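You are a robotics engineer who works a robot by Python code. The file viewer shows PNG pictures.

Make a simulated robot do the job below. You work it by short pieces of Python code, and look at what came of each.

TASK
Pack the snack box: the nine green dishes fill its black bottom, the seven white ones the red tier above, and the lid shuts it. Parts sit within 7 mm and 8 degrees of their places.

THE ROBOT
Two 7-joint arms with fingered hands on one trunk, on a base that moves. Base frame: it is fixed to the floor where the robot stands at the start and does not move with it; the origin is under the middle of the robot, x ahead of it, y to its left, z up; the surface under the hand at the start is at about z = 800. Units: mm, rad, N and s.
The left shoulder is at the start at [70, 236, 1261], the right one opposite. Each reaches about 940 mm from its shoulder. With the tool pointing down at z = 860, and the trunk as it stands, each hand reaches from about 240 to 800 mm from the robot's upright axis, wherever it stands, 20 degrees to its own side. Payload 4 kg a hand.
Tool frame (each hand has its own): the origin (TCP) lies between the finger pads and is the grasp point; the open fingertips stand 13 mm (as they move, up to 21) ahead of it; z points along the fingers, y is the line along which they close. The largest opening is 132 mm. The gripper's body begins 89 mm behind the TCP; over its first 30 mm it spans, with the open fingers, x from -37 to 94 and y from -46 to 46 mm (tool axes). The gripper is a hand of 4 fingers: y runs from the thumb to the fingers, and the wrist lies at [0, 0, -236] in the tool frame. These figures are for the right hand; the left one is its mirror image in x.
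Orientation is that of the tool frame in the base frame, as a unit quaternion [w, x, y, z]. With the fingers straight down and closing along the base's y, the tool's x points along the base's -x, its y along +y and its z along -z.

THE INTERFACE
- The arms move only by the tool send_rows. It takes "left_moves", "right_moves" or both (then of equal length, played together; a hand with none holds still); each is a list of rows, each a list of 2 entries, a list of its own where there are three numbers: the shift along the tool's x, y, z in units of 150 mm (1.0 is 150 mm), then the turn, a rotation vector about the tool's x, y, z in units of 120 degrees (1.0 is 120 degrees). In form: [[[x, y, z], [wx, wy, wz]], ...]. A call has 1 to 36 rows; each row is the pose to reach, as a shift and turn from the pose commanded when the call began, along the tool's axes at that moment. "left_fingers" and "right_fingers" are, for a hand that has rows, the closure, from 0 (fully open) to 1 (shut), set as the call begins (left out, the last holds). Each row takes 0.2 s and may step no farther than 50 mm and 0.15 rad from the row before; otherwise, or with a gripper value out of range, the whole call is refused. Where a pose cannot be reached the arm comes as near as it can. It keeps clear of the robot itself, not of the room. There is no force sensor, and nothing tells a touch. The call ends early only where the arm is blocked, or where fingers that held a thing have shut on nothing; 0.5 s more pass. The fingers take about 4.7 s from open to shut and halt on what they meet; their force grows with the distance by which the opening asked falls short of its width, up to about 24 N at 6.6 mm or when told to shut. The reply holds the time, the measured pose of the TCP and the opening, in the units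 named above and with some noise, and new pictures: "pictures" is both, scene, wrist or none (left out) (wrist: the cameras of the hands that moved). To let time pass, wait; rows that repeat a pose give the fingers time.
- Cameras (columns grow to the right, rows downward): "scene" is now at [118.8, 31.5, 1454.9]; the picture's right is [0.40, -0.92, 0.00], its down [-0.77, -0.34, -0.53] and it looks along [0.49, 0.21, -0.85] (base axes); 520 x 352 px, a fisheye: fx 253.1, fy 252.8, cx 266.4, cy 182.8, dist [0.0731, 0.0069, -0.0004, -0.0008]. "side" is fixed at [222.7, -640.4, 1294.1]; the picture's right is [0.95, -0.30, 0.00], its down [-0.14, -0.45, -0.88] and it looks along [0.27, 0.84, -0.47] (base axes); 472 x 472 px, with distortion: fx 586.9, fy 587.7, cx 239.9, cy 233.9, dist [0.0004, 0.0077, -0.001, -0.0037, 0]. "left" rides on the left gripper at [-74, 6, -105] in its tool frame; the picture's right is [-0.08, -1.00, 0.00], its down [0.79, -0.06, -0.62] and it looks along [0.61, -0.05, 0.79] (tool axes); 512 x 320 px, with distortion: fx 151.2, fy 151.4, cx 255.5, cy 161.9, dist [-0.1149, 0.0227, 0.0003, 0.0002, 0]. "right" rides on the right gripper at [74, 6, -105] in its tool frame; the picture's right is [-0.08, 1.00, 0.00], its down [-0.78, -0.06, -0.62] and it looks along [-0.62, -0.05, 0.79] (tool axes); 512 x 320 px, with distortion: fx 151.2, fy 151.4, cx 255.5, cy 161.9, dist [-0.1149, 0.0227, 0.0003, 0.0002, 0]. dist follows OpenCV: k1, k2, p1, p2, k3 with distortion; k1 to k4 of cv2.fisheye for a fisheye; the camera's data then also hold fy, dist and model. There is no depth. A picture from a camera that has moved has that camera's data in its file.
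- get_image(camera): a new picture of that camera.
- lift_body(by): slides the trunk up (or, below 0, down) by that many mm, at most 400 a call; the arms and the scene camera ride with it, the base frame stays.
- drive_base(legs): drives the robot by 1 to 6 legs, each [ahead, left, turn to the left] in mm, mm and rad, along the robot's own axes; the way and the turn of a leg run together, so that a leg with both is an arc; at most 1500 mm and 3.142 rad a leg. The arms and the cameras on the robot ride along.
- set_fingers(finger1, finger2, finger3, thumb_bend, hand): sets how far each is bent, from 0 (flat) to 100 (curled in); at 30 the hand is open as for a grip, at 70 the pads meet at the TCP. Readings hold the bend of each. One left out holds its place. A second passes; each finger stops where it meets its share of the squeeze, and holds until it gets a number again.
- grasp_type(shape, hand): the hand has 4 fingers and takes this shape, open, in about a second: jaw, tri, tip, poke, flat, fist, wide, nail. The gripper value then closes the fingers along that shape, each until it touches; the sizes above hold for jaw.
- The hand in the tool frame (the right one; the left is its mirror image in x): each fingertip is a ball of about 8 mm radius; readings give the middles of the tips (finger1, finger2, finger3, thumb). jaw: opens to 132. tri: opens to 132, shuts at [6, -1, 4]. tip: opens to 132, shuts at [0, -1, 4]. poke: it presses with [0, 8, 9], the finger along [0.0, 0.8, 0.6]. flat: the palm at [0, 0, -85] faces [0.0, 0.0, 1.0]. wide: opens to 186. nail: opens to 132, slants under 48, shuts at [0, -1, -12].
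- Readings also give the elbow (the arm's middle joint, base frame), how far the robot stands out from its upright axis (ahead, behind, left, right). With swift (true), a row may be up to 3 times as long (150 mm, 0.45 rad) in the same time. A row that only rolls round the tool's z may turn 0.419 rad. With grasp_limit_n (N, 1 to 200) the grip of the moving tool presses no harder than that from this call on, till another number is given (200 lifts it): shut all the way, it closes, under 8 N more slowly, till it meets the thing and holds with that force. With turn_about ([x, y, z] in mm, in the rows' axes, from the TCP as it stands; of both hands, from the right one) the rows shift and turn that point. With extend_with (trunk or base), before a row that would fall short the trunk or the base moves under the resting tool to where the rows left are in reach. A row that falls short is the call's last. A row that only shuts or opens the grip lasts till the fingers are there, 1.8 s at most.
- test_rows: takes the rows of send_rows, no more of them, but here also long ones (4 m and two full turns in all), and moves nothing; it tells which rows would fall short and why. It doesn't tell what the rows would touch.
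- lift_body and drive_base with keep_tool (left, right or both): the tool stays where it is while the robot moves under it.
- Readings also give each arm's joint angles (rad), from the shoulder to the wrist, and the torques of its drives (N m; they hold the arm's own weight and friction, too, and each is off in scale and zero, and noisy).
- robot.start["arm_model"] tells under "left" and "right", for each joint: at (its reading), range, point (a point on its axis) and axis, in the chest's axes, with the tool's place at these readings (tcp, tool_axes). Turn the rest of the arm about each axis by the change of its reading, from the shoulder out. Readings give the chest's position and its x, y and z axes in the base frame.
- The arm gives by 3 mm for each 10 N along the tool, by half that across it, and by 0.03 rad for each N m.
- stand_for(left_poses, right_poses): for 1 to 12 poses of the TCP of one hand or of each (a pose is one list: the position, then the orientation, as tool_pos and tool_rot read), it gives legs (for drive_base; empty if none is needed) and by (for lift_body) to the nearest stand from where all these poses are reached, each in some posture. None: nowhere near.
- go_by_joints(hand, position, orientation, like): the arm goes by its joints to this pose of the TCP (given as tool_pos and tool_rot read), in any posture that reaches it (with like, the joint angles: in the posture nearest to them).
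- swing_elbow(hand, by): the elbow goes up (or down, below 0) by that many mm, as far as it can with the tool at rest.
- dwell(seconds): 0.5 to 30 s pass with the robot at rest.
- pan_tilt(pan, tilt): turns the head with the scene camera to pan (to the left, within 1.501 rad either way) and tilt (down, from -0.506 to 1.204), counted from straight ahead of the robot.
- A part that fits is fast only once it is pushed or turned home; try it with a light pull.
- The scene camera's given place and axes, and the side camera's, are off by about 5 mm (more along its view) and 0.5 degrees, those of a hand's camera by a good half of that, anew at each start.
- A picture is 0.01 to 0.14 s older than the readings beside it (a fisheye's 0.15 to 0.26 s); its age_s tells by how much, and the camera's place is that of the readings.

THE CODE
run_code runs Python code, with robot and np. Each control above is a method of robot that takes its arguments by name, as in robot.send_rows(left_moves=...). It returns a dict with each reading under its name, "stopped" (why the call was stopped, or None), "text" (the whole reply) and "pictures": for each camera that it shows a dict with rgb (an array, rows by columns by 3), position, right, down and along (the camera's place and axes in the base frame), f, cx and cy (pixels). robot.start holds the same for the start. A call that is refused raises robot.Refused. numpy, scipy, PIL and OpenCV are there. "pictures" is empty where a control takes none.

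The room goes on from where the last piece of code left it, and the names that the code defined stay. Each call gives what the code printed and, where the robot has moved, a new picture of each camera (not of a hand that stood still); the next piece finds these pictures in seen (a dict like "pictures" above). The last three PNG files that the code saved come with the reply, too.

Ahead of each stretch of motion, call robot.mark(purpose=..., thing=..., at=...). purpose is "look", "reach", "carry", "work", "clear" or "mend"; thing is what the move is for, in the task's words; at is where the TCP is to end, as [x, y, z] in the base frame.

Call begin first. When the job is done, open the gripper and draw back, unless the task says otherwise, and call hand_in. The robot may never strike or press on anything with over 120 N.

Request:
begin()

```text
The code runs in /workdir/runs/start0.
clock: 0.0
left_tool_pos: [315.2, 431.4, 1047.6]
left_tool_rot: [-0.001, 0.0, 1.0, -0.001]
left_grip_width: 132.2
left_shape: jaw
left_bend: [30.0, 30.0, 30.0, 30.0]
left_fingertips: [[-23.2, 73.8, 4.7], [0.1, 73.8, 4.5], [23.1, 74.4, 4.9], [0.5, -75.6, 3.6]]
left_joint angles: [0.225, 2.204, -0.265, 2.391, -1.1, 0.41, -2.379]
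left_joint torques: [4.04, 12.44, 5.78, -2.76, -0.12, 0.04, -0.01]
left_elbow: [54.9, 519.2, 1461.8]
right_tool_pos: [405.1, 68.1, 1099.3]
right_tool_rot: [-0.001, 0.0, 1.0, -0.002]
right_grip_width: 131.9
right_shape: jaw
right_bend: [30.0, 30.0, 30.0, 30.0]
right_fingertips: [[23.2, 74.1, 4.8], [0.0, 74.4, 5.7], [-22.9, 73.7, 5.1], [-0.2, -74.3, 3.9]]
right_joint angles: [2.269, 0.031, -1.826, 1.843, -1.143, 0.607, 1.854]
right_joint torques: [15.41, 4.98, 5.96, -4.47, -0.05, 0.17, 0.16]
right_elbow: [344.4, -216.1, 1477.7]
trunk travel left (down, up): [-740.0, 200.0]
robot x, y, heading: [1.5, 2.3, -0.002]
stands out: [456.0, 288.0, 608.0, 298.0]
chest position: [2.6, 2.3, 1261.3]
chest axes: [[1.0, 0.0, -0.0024], [0.0, 1.0, -0.0019], [0.0024, 0.0019, 1.0]]
head pan, tilt: [0.415, 1.004]
at 0 s; pictures: scene, right, left, side
```

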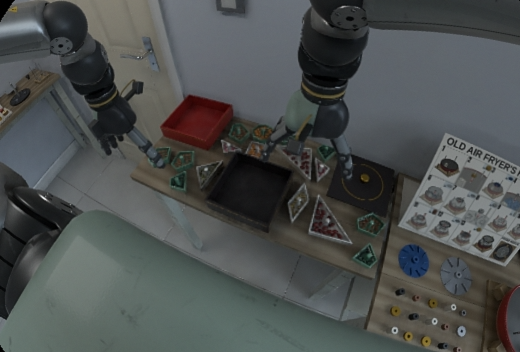

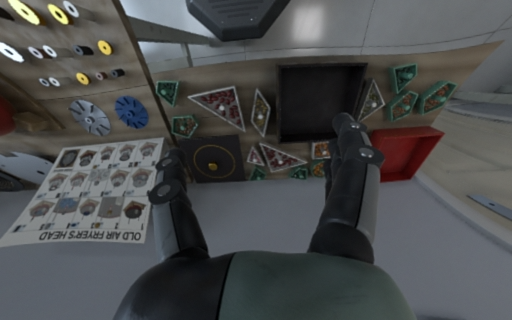

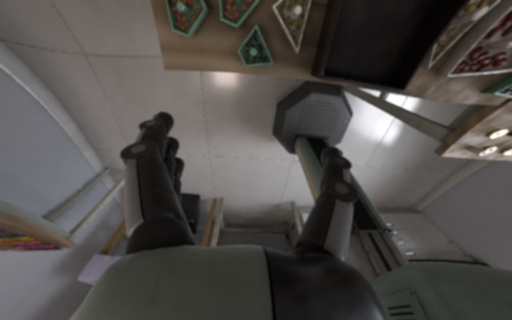

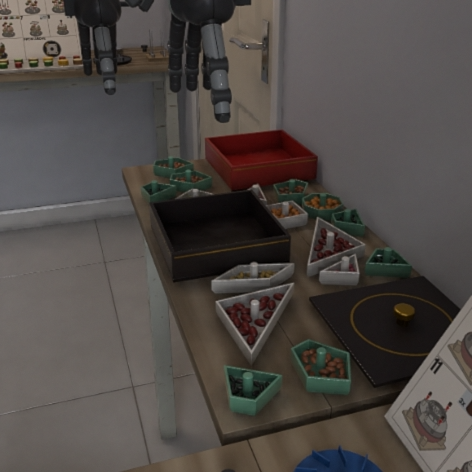

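```python
import cv2, numpy as np
from PIL import Image
print(robot.start.keys())
P=robot.start['pictures']
for k,v in P.items():
    print(k,{a:(b if a!='rgb' else b.shape) for a,b in v.items()})
def up(img,name,box=None,s=3):
    if box: img=img[box[1]:box[3],box[0]:box[2]]
    im=cv2.resize(img,None,fx=s,fy=s,interpolation=cv2.INTER_CUBIC)
    Image.fromarray(im).save(name)
up(P['side']['rgb'],'a.png',(100,110,472,450),4)
up(P['scene']['rgb'],'b.png',(120,80,420,290),5)
up(P['right']['rgb'],'c.png',(140,40,480,200),4)
print(robot.start['arm_model'])
```

```text
dict_keys(['stopped', 'text', 'clock', 'left_tool_pos', 'left_tool_rot', 'left_grip_width', 'left_shape', 'left_bend', 'left_fingertips', 'left_joint angles', 'left_joint torques', 'left_elbow', 'right_tool_pos', 'right_tool_rot', 'right_grip_width', 'right_shape', 'right_bend', 'right_fingertips', 'right_joint angles', 'right_joint torques', 'right_elbow', 'trunk travel left (down, up)', 'robot x, y, heading', 'stands out', 'chest position', 'chest axes', 'head pan, tilt', 'pictures', 'arm_model'])
scene {'position': array([ 118.8,   31.5, 1454.9]), 'right': array([ 4.031e-01, -9.152e-01,  8.000e-04]), 'down': array([-0.7733, -0.341 , -0.5346]), 'along': array([ 0.4895,  0.2149, -0.8451]), 'f': 253.1, 'cx': 266.4, 'cy': 182.8, 'fy': 252.8, 'dist': array([ 0.0731,  0.0069, -0.0004, -0.0008]), 'model': 'fisheye', 'age_s': 0.157, 'rgb': (352, 520, 3)}
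right {'position': array([ 330.4,   73.9, 1204.9]), 'right': array([ 0.0785,  0.9969, -0.0019]), 'down': array([ 0.7852, -0.0606,  0.6162]), 'along': array([ 0.6143, -0.0498, -0.7875]), 'f': 151.2, 'cx': 255.5, 'cy': 161.9, 'fy': 151.4, 'dist': array([-0.1149,  0.0227,  0.0003,  0.0002,  0.    ]), 'model': 'radial', 'age_s': 0.019, 'rgb': (320, 512, 3)}
left {'position': array([ 389.9,  434.2, 1151.7]), 'right': array([ 0.0764, -0.9971, -0.0014]), 'down': array([-0.7831, -0.0608,  0.6189]), 'along': array([-0.6172, -0.0462, -0.7855]), 'f': 151.2, 'cx': 255.5, 'cy': 161.9, 'fy': 151.4, 'dist': array([-0.1149,  0.0227,  0.0003,  0.0002,  0.    ]), 'model': 'radial', 'age_s': 0.042, 'rgb': (320, 512, 3)}
side {'position': array([ 222.7, -640.4, 1294.1]), 'right': array([ 0.9527, -0.3039,  0.    ]), 'down': array([-0.1435, -0.4497, -0.8816]), 'along': array([ 0.2679,  0.8399, -0.472 ]), 'f': 586.9, 'cx': 239.9, 'cy': 233.9, 'fy': 587.7, 'dist': array([ 0.0004,  0.0077, -0.001 , -0.0037,  0.    ]), 'model': 'radial', 'age_s': 0.034, 'rgb': (472, 472, 3)}
{'left': {'at': [0.22532, 2.20418, -0.26581, 2.3918, -1.09938, 0.40963, -2.37923], 'range': [[-1.15192, 2.96706], [-0.40143, 2.56563], [-2.56563, 2.56563], [0.03491, 2.51327], [-1.46608, 1.46608], [-2.00713, 2.00713], [-3.00197, 3.00197]], 'point': [[67.0, 159.9, 0.7], [67.0, 233.1, 0.9], [53.1, 317.0, 61.1], [51.6, 517.6, 202.1], [287.4, 403.1, 98.4], [309.3, 425.9, 26.6], [309.5, 426.0, -28.4]], 'axis': [[0.0, -1.0, -0.0019], [0.9742, -0.0004, 0.2258], [0.1336, -0.805, -0.5781], [-0.0804, 0.5726, -0.8159], [-0.6318, -0.6624, -0.4026], [-0.7234, 0.6905, -0.0008], [-0.0038, -0.0028, 1.0]], 'slides': [False, False, False, False, False, False, False], 'tcp': [310.1, 426.6, -209.8], 'tool_axes': [[-1.0, -0.0002, -0.0038], [-0.0002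, 1.0, 0.0028], [0.0038, 0.0028, -1.0]]}, 'right': {'at': [2.2691, 0.03176, -1.82596, 1.84324, -1.14354, 0.60772, 1.85406], 'range': [[-1.15192, 2.96706], [-0.40143, 2.56563], [-2.56563, 2.56563], [0.03491, 2.51327], [-1.46608, 1.46608], [-2.00713, 2.00713], [-3.00197, 3.00197]], 'point': [[67.0, -164.6, 0.1], [67.0, -237.9, 0.0], [146.6, -241.3, 67.1], [338.2, -218.9, 218.4], [355.5, 51.8, 141.7], [398.8, 64.4, 77.4], [399.0, 64.6, 22.4]], 'axis': [[0.0, -1.0, -0.0019], [0.6447, 0.0014, -0.7644], [0.764, -0.0329, 0.6443], [-0.6177, 0.2509, 0.7453], [0.7859, 0.2286, 0.5745], [-0.2798, 0.9601, 0.0008], [0.0038, 0.0019, -1.0]], 'slides': [False, False, False, False, False, False, False], 'tcp': [399.7, 64.9, -158.9], 'tool_axes': [[-1.0, -0.0003, -0.0038], [-0.0003, 1.0, 0.0019], [0.0038, 0.0019, -1.0]]}}
at 0 s; pictures: a.png, b.png, c.png
```

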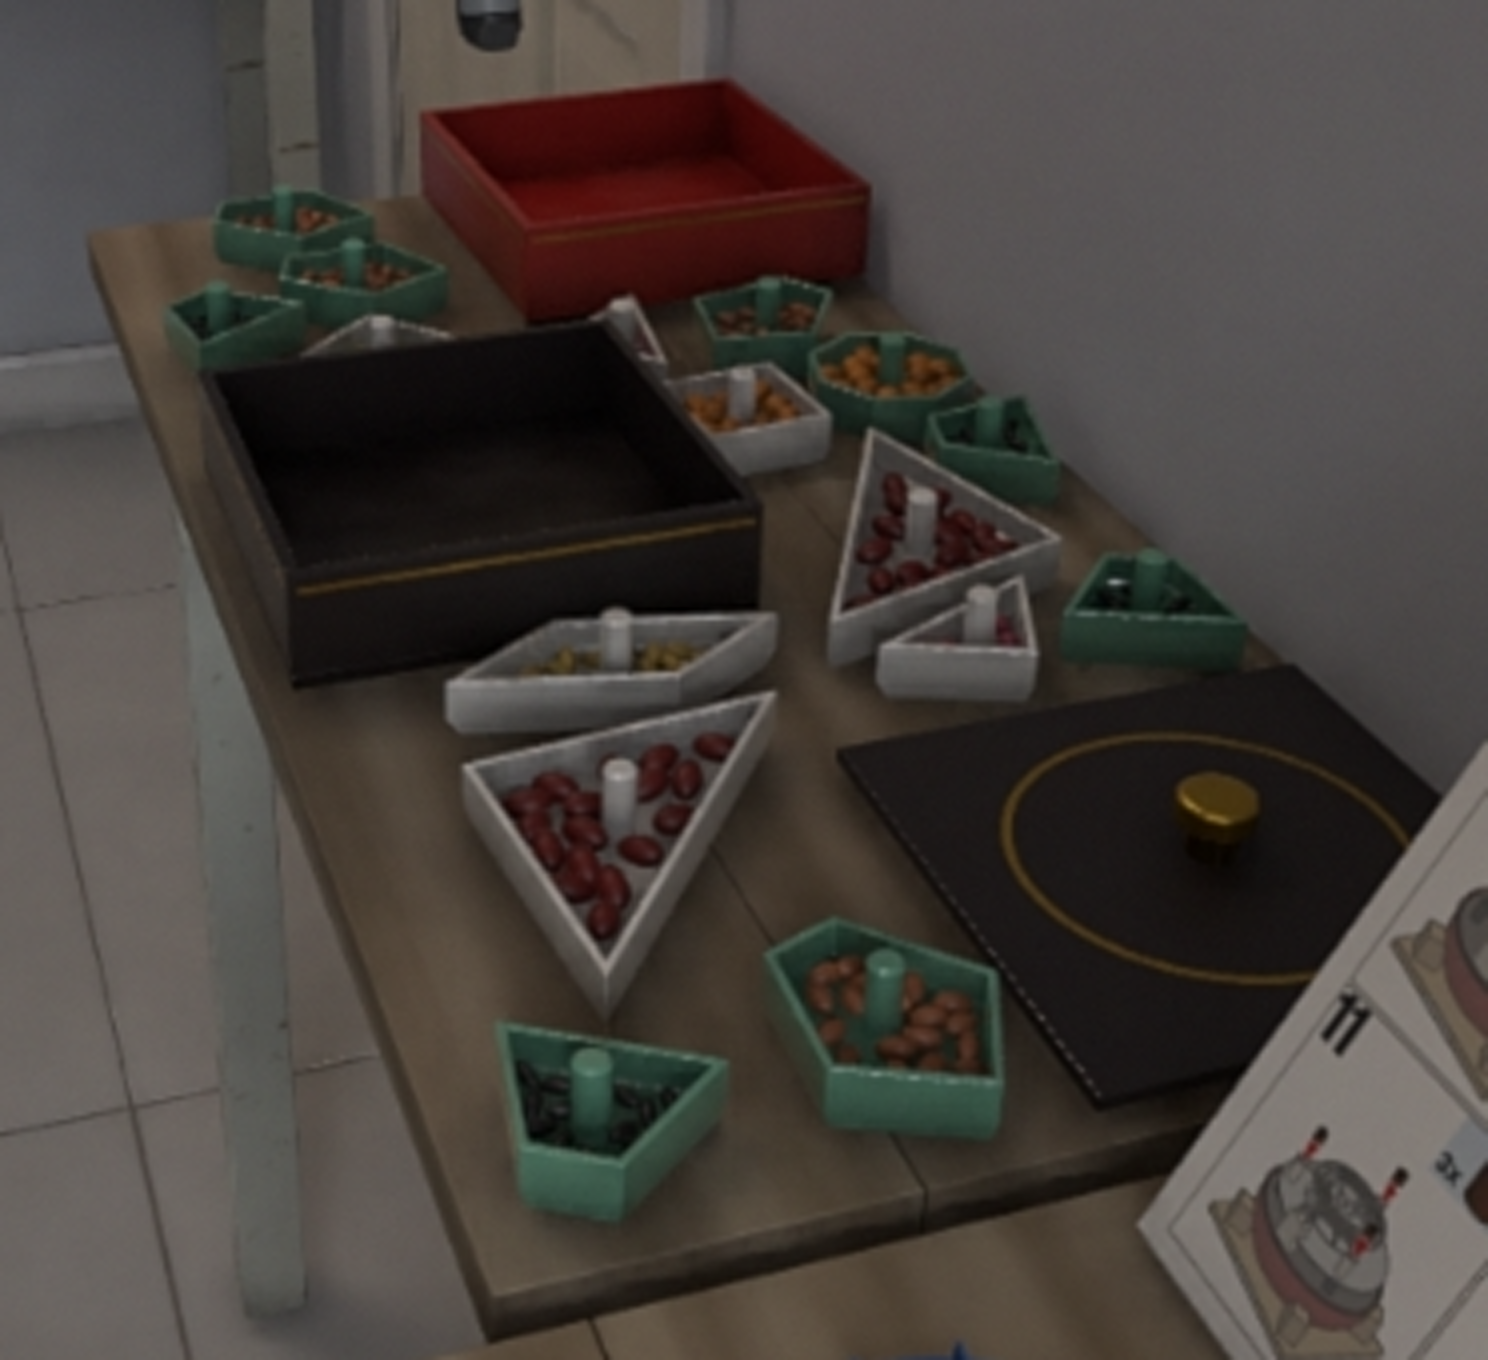

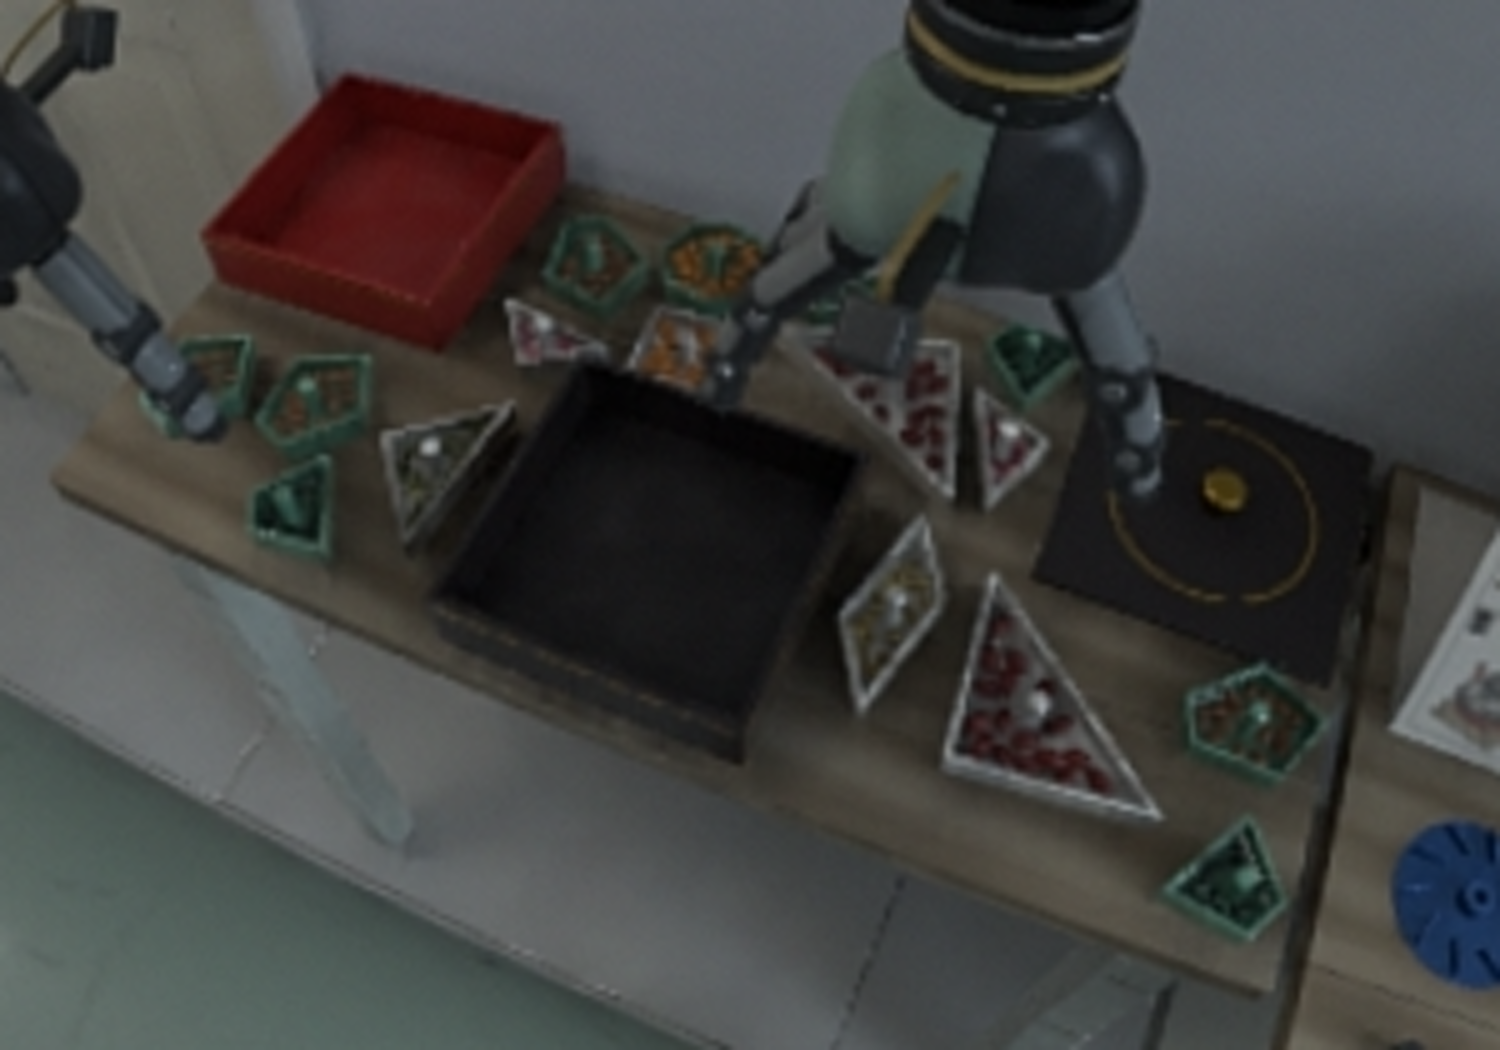

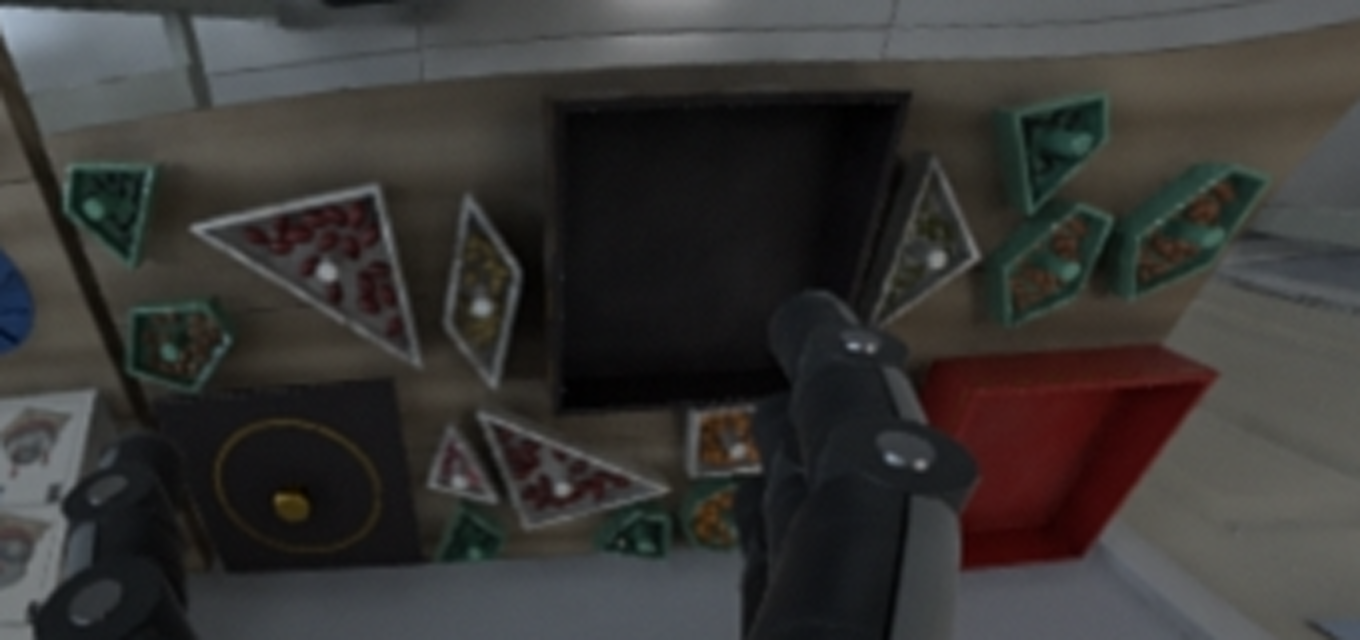

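```python
import time
def grab(cam,n=6):
    ims=[];ps=[]
    for i in range(n):
        r=robot.get_image(camera=cam)
        p=r['pictures'][cam]; ims.append(p['rgb'].astype(np.float32)); ps.append(p)
    q=dict(ps[-1]); q['rgb']=np.mean(ims,0)
    for k in ['position','right','down','along']:
        q[k]=np.mean([p[k] for p in ps],0)
    q['sd']=np.std(ims,0).mean()
    return q,r
t=time.time()
V0={}
for c in ['scene','side','right','left']:
    V0[c],r=grab(c,8)
    print(c,V0[c]['sd'],V0[c]['position'],r.get('clock'),time.time()-t)
print(r['text'])
```

```text
scene 0.7244351 [ 118.8   31.5 1454.9] None 4.407081842422485
side 0.6905306 [ 222.7 -640.4 1294.1] None 7.576063632965088
right 3.7025552 [ 330.4   73.9 1204.9] None 10.08796739578247
left 2.818403 [ 389.9  434.2 1151.7] None 12.700329780578613
taken
at 0 s; pictures: none, as the robot has not moved
```

```python
from scipy.spatial.transform import Rotation as Rot
from scipy.optimize import least_squares
def camR(c):
    R=np.array([c['right'],c['down'],c['along']],float)
    u,s,vt=np.linalg.svd(R); return u@vt
def proj(c,X):
    X=np.asarray(X,float); sh=X.shape[:-1]
    Xc=(X.reshape(-1,3)-c['position'])@camR(c).T
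    d=c['dist']
    if c['model']=='fisheye':
        r=np.hypot(Xc[:,0],Xc[:,1])+1e-12; th=np.arctan2(r,Xc[:,2])
        td=th*(1+d[0]*th**2+d[1]*th**4+d[2]*th**6+d[3]*th**8)
        x=Xc[:,0]/r*td; y=Xc[:,1]/r*td
    else:
        z=np.maximum(Xc[:,2],1e-3)
        a=Xc[:,0]/z; b=Xc[:,1]/z; r2=a*a+b*b
        k=1+d[0]*r2+d[1]*r2**2+d[4]*r2**3
        x=a*k+2*d[2]*a*b+d[3]*(r2+2*a*a); y=b*k+d[2]*(r2+2*b*b)+2*d[3]*a*b
    return np.stack([c['f']*x+c['cx'],c['fy']*y+c['cy']],-1).reshape(sh+(2,))
def ray(c,uv):
    uv=np.asarray(uv,float).reshape(-1,2)
    x=(uv[:,0]-c['cx'])/c['f']; y=(uv[:,1]-c['cy'])/c['fy']; d=c['dist']
    if c['model']=='fisheye':
        td=np.hypot(x,y)+1e-12; th=td.copy()
        for i in range(30): th=td/(1+d[0]*th**2+d[1]*th**4+d[2]*th**6+d[3]*th**8)
        v=np.stack([np.sin(th)*x/td,np.sin(th)*y/td,np.cos(th)],-1)
    else:
        a=x.copy();b=y.copy()
        for i in range(200):
            r2=a*a+b*b;k=1+d[0]*r2+d[1]*r2**2+d[4]*r2**3
            ex=a*k+2*d[2]*a*b+d[3]*(r2+2*a*a)-x; ey=b*k+d[2]*(r2+2*b*b)+2*d[3]*a*b-y
            g=np.maximum(1+3*d[0]*r2+5*d[1]*r2**2,k)
            a-=ex/g; b-=ey/g
        v=np.stack([a,b,np.ones_like(a)],-1); v/=np.linalg.norm(v,axis=1,keepdims=True)
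    return v@camR(c)
def onz(c,uv,z):
    v=ray(c,uv); t=(z-c['position'][2])/v[:,2]
    return c['position']+v*t[:,None]
def tri(obs):
    A=np.zeros((3,3));b=np.zeros(3)
    for c,uv in obs:
        v=ray(c,uv)[0];M=np.eye(3)-np.outer(v,v);A+=M;b+=M@c['position']
    X=np.linalg.solve(A,b)
    return X,[np.round(proj(c,X)-uv,1) for c,uv in obs]
def gam(img,g=0.7,gain=1.0):
    return np.clip(255*(np.clip(img*gain,0,255)/255.)**g,0,255).astype(np.uint8)
def ortho(c,z,xr=(280,660),yr=(-230,590),s=2,grid=50,g=0.7,gain=1.2):
    # picture: up = +x, left = +y
    xs=np.arange(xr[1],xr[0],-1/s); ys=np.arange(yr[1],yr[0],-1/s)
    Y,X=np.meshgrid(ys,xs)
    uv=proj(c,np.stack([X,Y,np.full_like(X,z)],-1)).astype(np.float32)
    im=cv2.remap(c['rgb'].astype(np.float32),uv[...,0],uv[...,1],cv2.INTER_CUBIC)
    im=gam(im,g,gain).copy()
    if grid:
        ov=im.copy()
        for x in range(int(np.ceil(xr[0]/grid))*grid,int(xr[1]),grid):
            r=int(round((xr[1]-x)*s)); cv2.line(ov,(0,r),(im.shape[1],r),(0,255,255),1)
        for y in range(int(np.ceil(yr[0]/grid))*grid,int(yr[1]),grid):
            q=int(round((yr[1]-y)*s)); cv2.line(ov,(q,0),(q,im.shape[0]),(0,255,255),1)
        im=cv2.addWeighted(im,0.8,ov,0.2,0)
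        for x in range(int(np.ceil(xr[0]/grid))*grid,int(xr[1]),grid):
            r=int(round((xr[1]-x)*s)); cv2.putText(im,str(x),(2,r-2),0,0.45,(255,255,0),1)
        for y in range(int(np.ceil(yr[0]/grid))*grid,int(yr[1]),grid):
            q=int(round((yr[1]-y)*s)); cv2.putText(im,str(y),(q+2,12),0,0.45,(255,255,0),1)
    return im
def save(im,n): Image.fromarray(im).save(n)
def A(u,v): return np.array([100+(u+.5)/4-.5,110+(v+.5)/4-.5])
def B(u,v): return np.array([120+(u+.5)/5-.5,80+(v+.5)/5-.5])
def C(u,v): return np.array([140+(u+.5)/4-.5,40+(v+.5)/4-.5])
S,N,RW,LW=V0['side'],V0['scene'],V0['right'],V0['left']
pts={'bigtri peg':[(S,A(620,770)),(N,B(1040,703)),(RW,C(326,272))],
'para peg':[(S,A(617,617)),(N,B(897,600)),(RW,C(481,307))],
'knob':[(S,A(1216,795)),(N,B(1226,488)),(RW,C(290,507))],
'box near right':[(S,A(293,570)),(N,B(748,718)),(RW,C(553,102))],
'box far right':[(S,A(762,503)),(N,B(862,456)),(RW,C(556,412))],
'box near left':[(S,A(200,372)),(N,B(432,597)),(RW,C(910,93))],
'box far left':[(S,A(605,320)),(N,B(587,360))],
'red near left':[(S,A(422,113)),(N,B(203,236)),(RW,C(1217,374))],
'red near right':[(S,A(527,226)),(N,B(432,300))],
'red far right':[(S,A(870,185)),(N,B(562,123))],
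'red far left':[(S,A(730,80)),(N,B(345,75))],
'bigtri corner':[(S,A(464,767)),(N,B(945,765)),(RW,C(378,186))],
'bigtri c2':[(S,A(776,692)),(N,B(993,573)),(RW,C(420,367))],
'bigtri c3':[(S,A(607,968)),(N,B(1162,818)),(RW,C(192,231))],
'lid corner':[(S,A(838,752)),(N,B(1035,577)),(RW,C(393,379))],
'table nl':[(S,A(88,235)),(N,B(52,478))],
'table nr':[(S,A(492,1298)),(N,B(1270,990))],
}
for k,o in pts.items():
    X,e=tri(o); print(k,X.round(1),e)
save(ortho(N,825),'a.png');save(ortho(S,825),'b.png');save(ortho(RW,825),'c.png')
```

```text
bigtri peg [440.9 -15.8 833.8] [array([-1.5,  0.5]), array([ 2.4, -1. ]), array([ 1.9, -1.2])]
para peg [471.3  78.3 833.6] [array([-1.8,  1.2]), array([ 2.5, -1.3]), array([ 2. , -1.3])]
knob [628.7 -86.3 829.7] [array([-2.7,  0.9]), array([ 2.4, -0.8]), array([ 1.6, -0.6])]
box near right [359.1 122.7 851.2] [array([-0.5,  0.1]), array([2.2, 0.6]), array([ 2.8, -0.2])]
box far right [548.5 127.5 843.7] [array([-2.4,  1.7]), array([ 3. , -0.9]), array([ 2.6, -0.5])]
box near left [358.2 316.1 845. ] [array([-0. ,  1.2]), array([ 1.3, -0.5]), array([ 2.5, -1.2])]
box far left [546.7 318.6 843.6] [array([-1.8,  1.4]), array([ 0.5, -1.3])]
red near left [542.8 628.8 843.4] [array([-0.1,  1.5]), array([ 1. , -1.1]), array([ 2.5, -1.2])]
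red near right [545.3 433.4 849.1] [array([-0.8,  0.6]), array([ 0.2, -0.6])]
red far right [739.9 442.4 844.8] [array([-1.1,  1.1]), array([ 0.3, -0.8])]
red far left [735.6 639.9 841.1] [array([-1.4,  1.3]), array([ 0.4, -1.1])]
bigtri corner [395.3  21.4 818.8] [array([-1.8,  1.3]), array([ 2.4, -1.8]), array([ 1.7, -1.9])]
bigtri c2 [518.1  33.  819.2] [array([-1.9,  0.9]), array([ 2.4, -1. ]), array([ 1.8, -0.9])]
bigtri c3 [408.9 -98.8 821.3] [array([-1.3,  0.5]), array([ 2.1, -1.4]), array([ 1.4, -1.7])]
lid corner [533.9   9.4 804.7] [array([-1.8,  0.8]), array([ 2. , -0.8]), array([ 1.5, -0.7])]
table nl [345.7 643.5 788.5] [array([-0.7,  0.4]), array([ 0.2, -0.5])]
table nr [ 345.9 -186.2  788.8] [array([-1.5,  0.8]), array([ 0.2, -0.7])]
at 0 s; pictures: a.png, b.png, c.png
```

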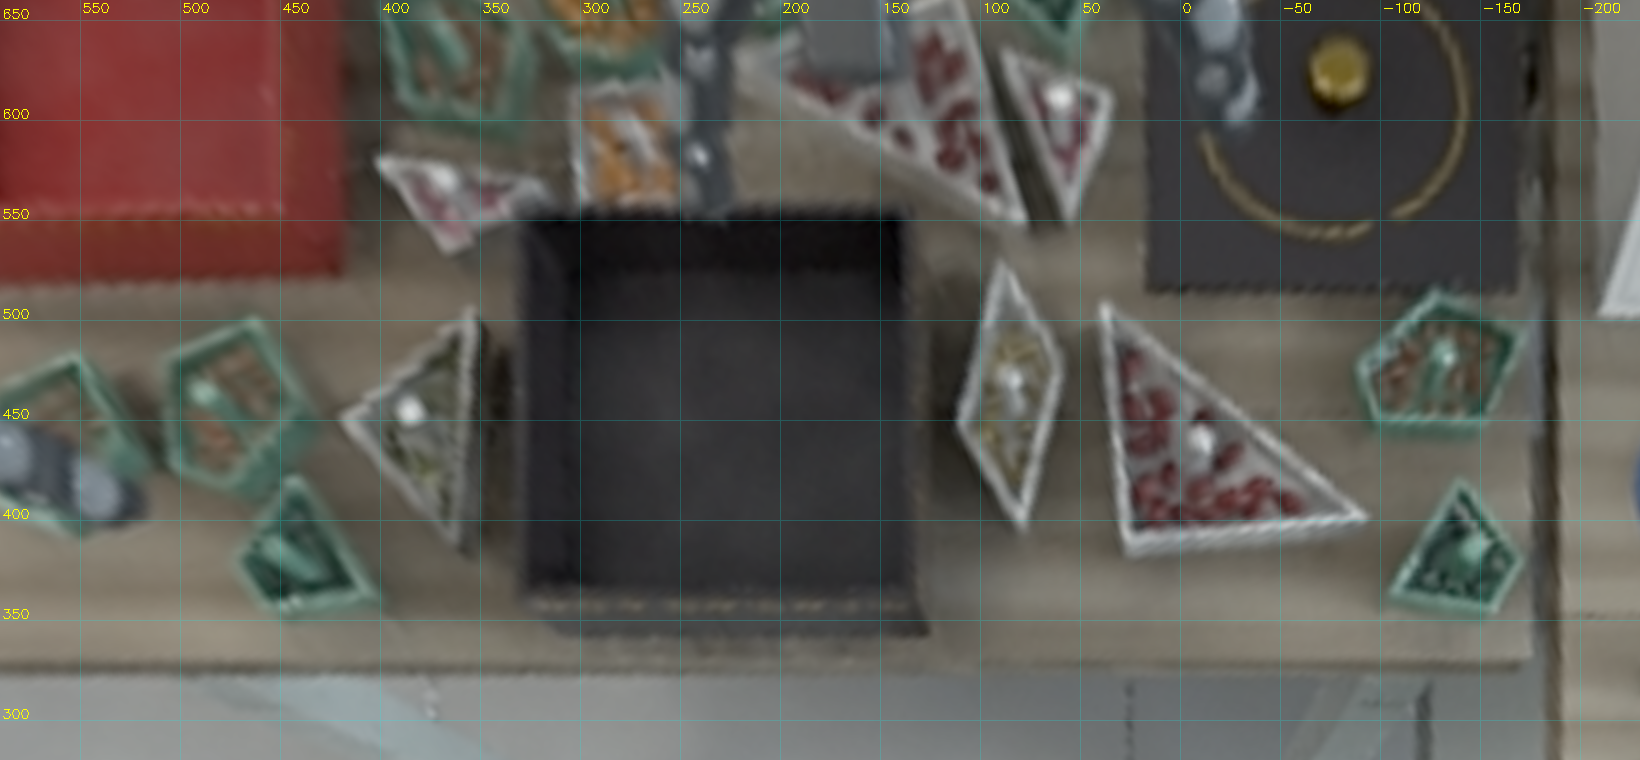

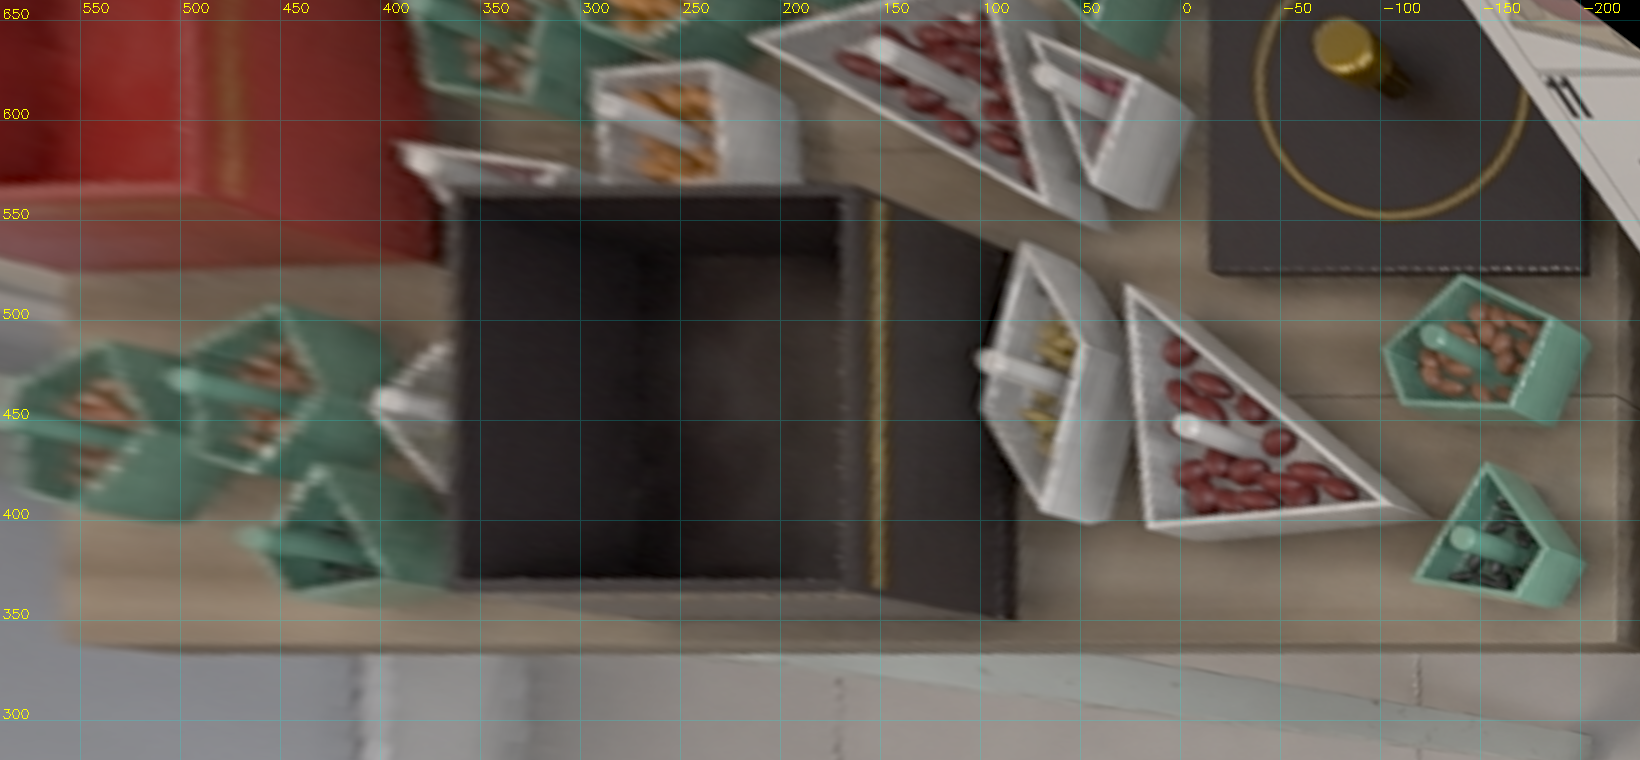

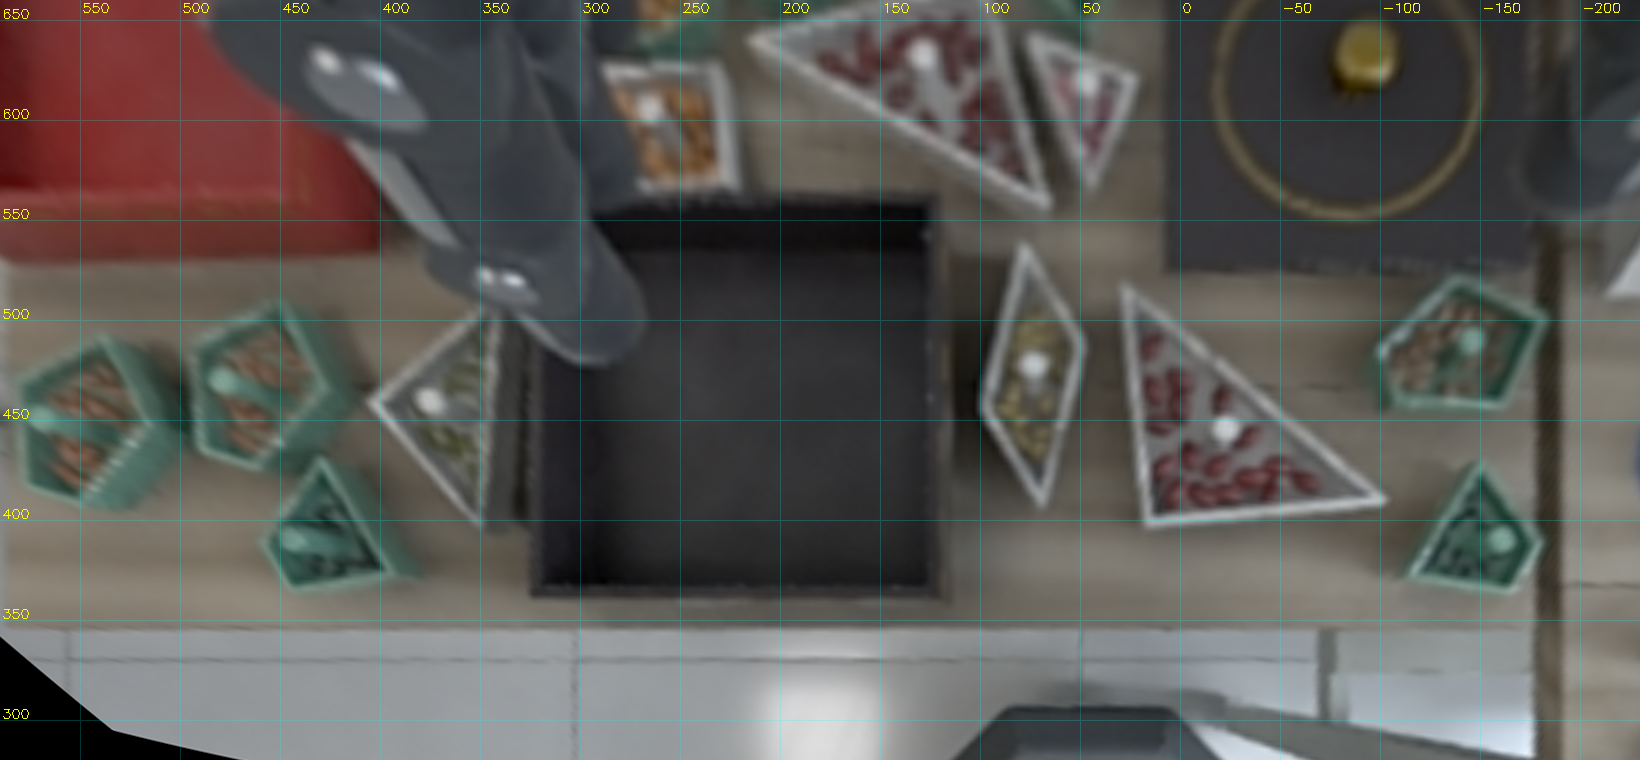

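```python
kw=dict(xr=(320,780),yr=(-220,680),s=2)
save(np.vstack([ortho(N,825,**kw),ortho(LW,825,**kw)]),'a.png');save(ortho(S,825,**kw),'b.png');save(ortho(RW,825,**kw),'c.png')
```

```text
at 0 s; pictures: a.png, b.png, c.png
```

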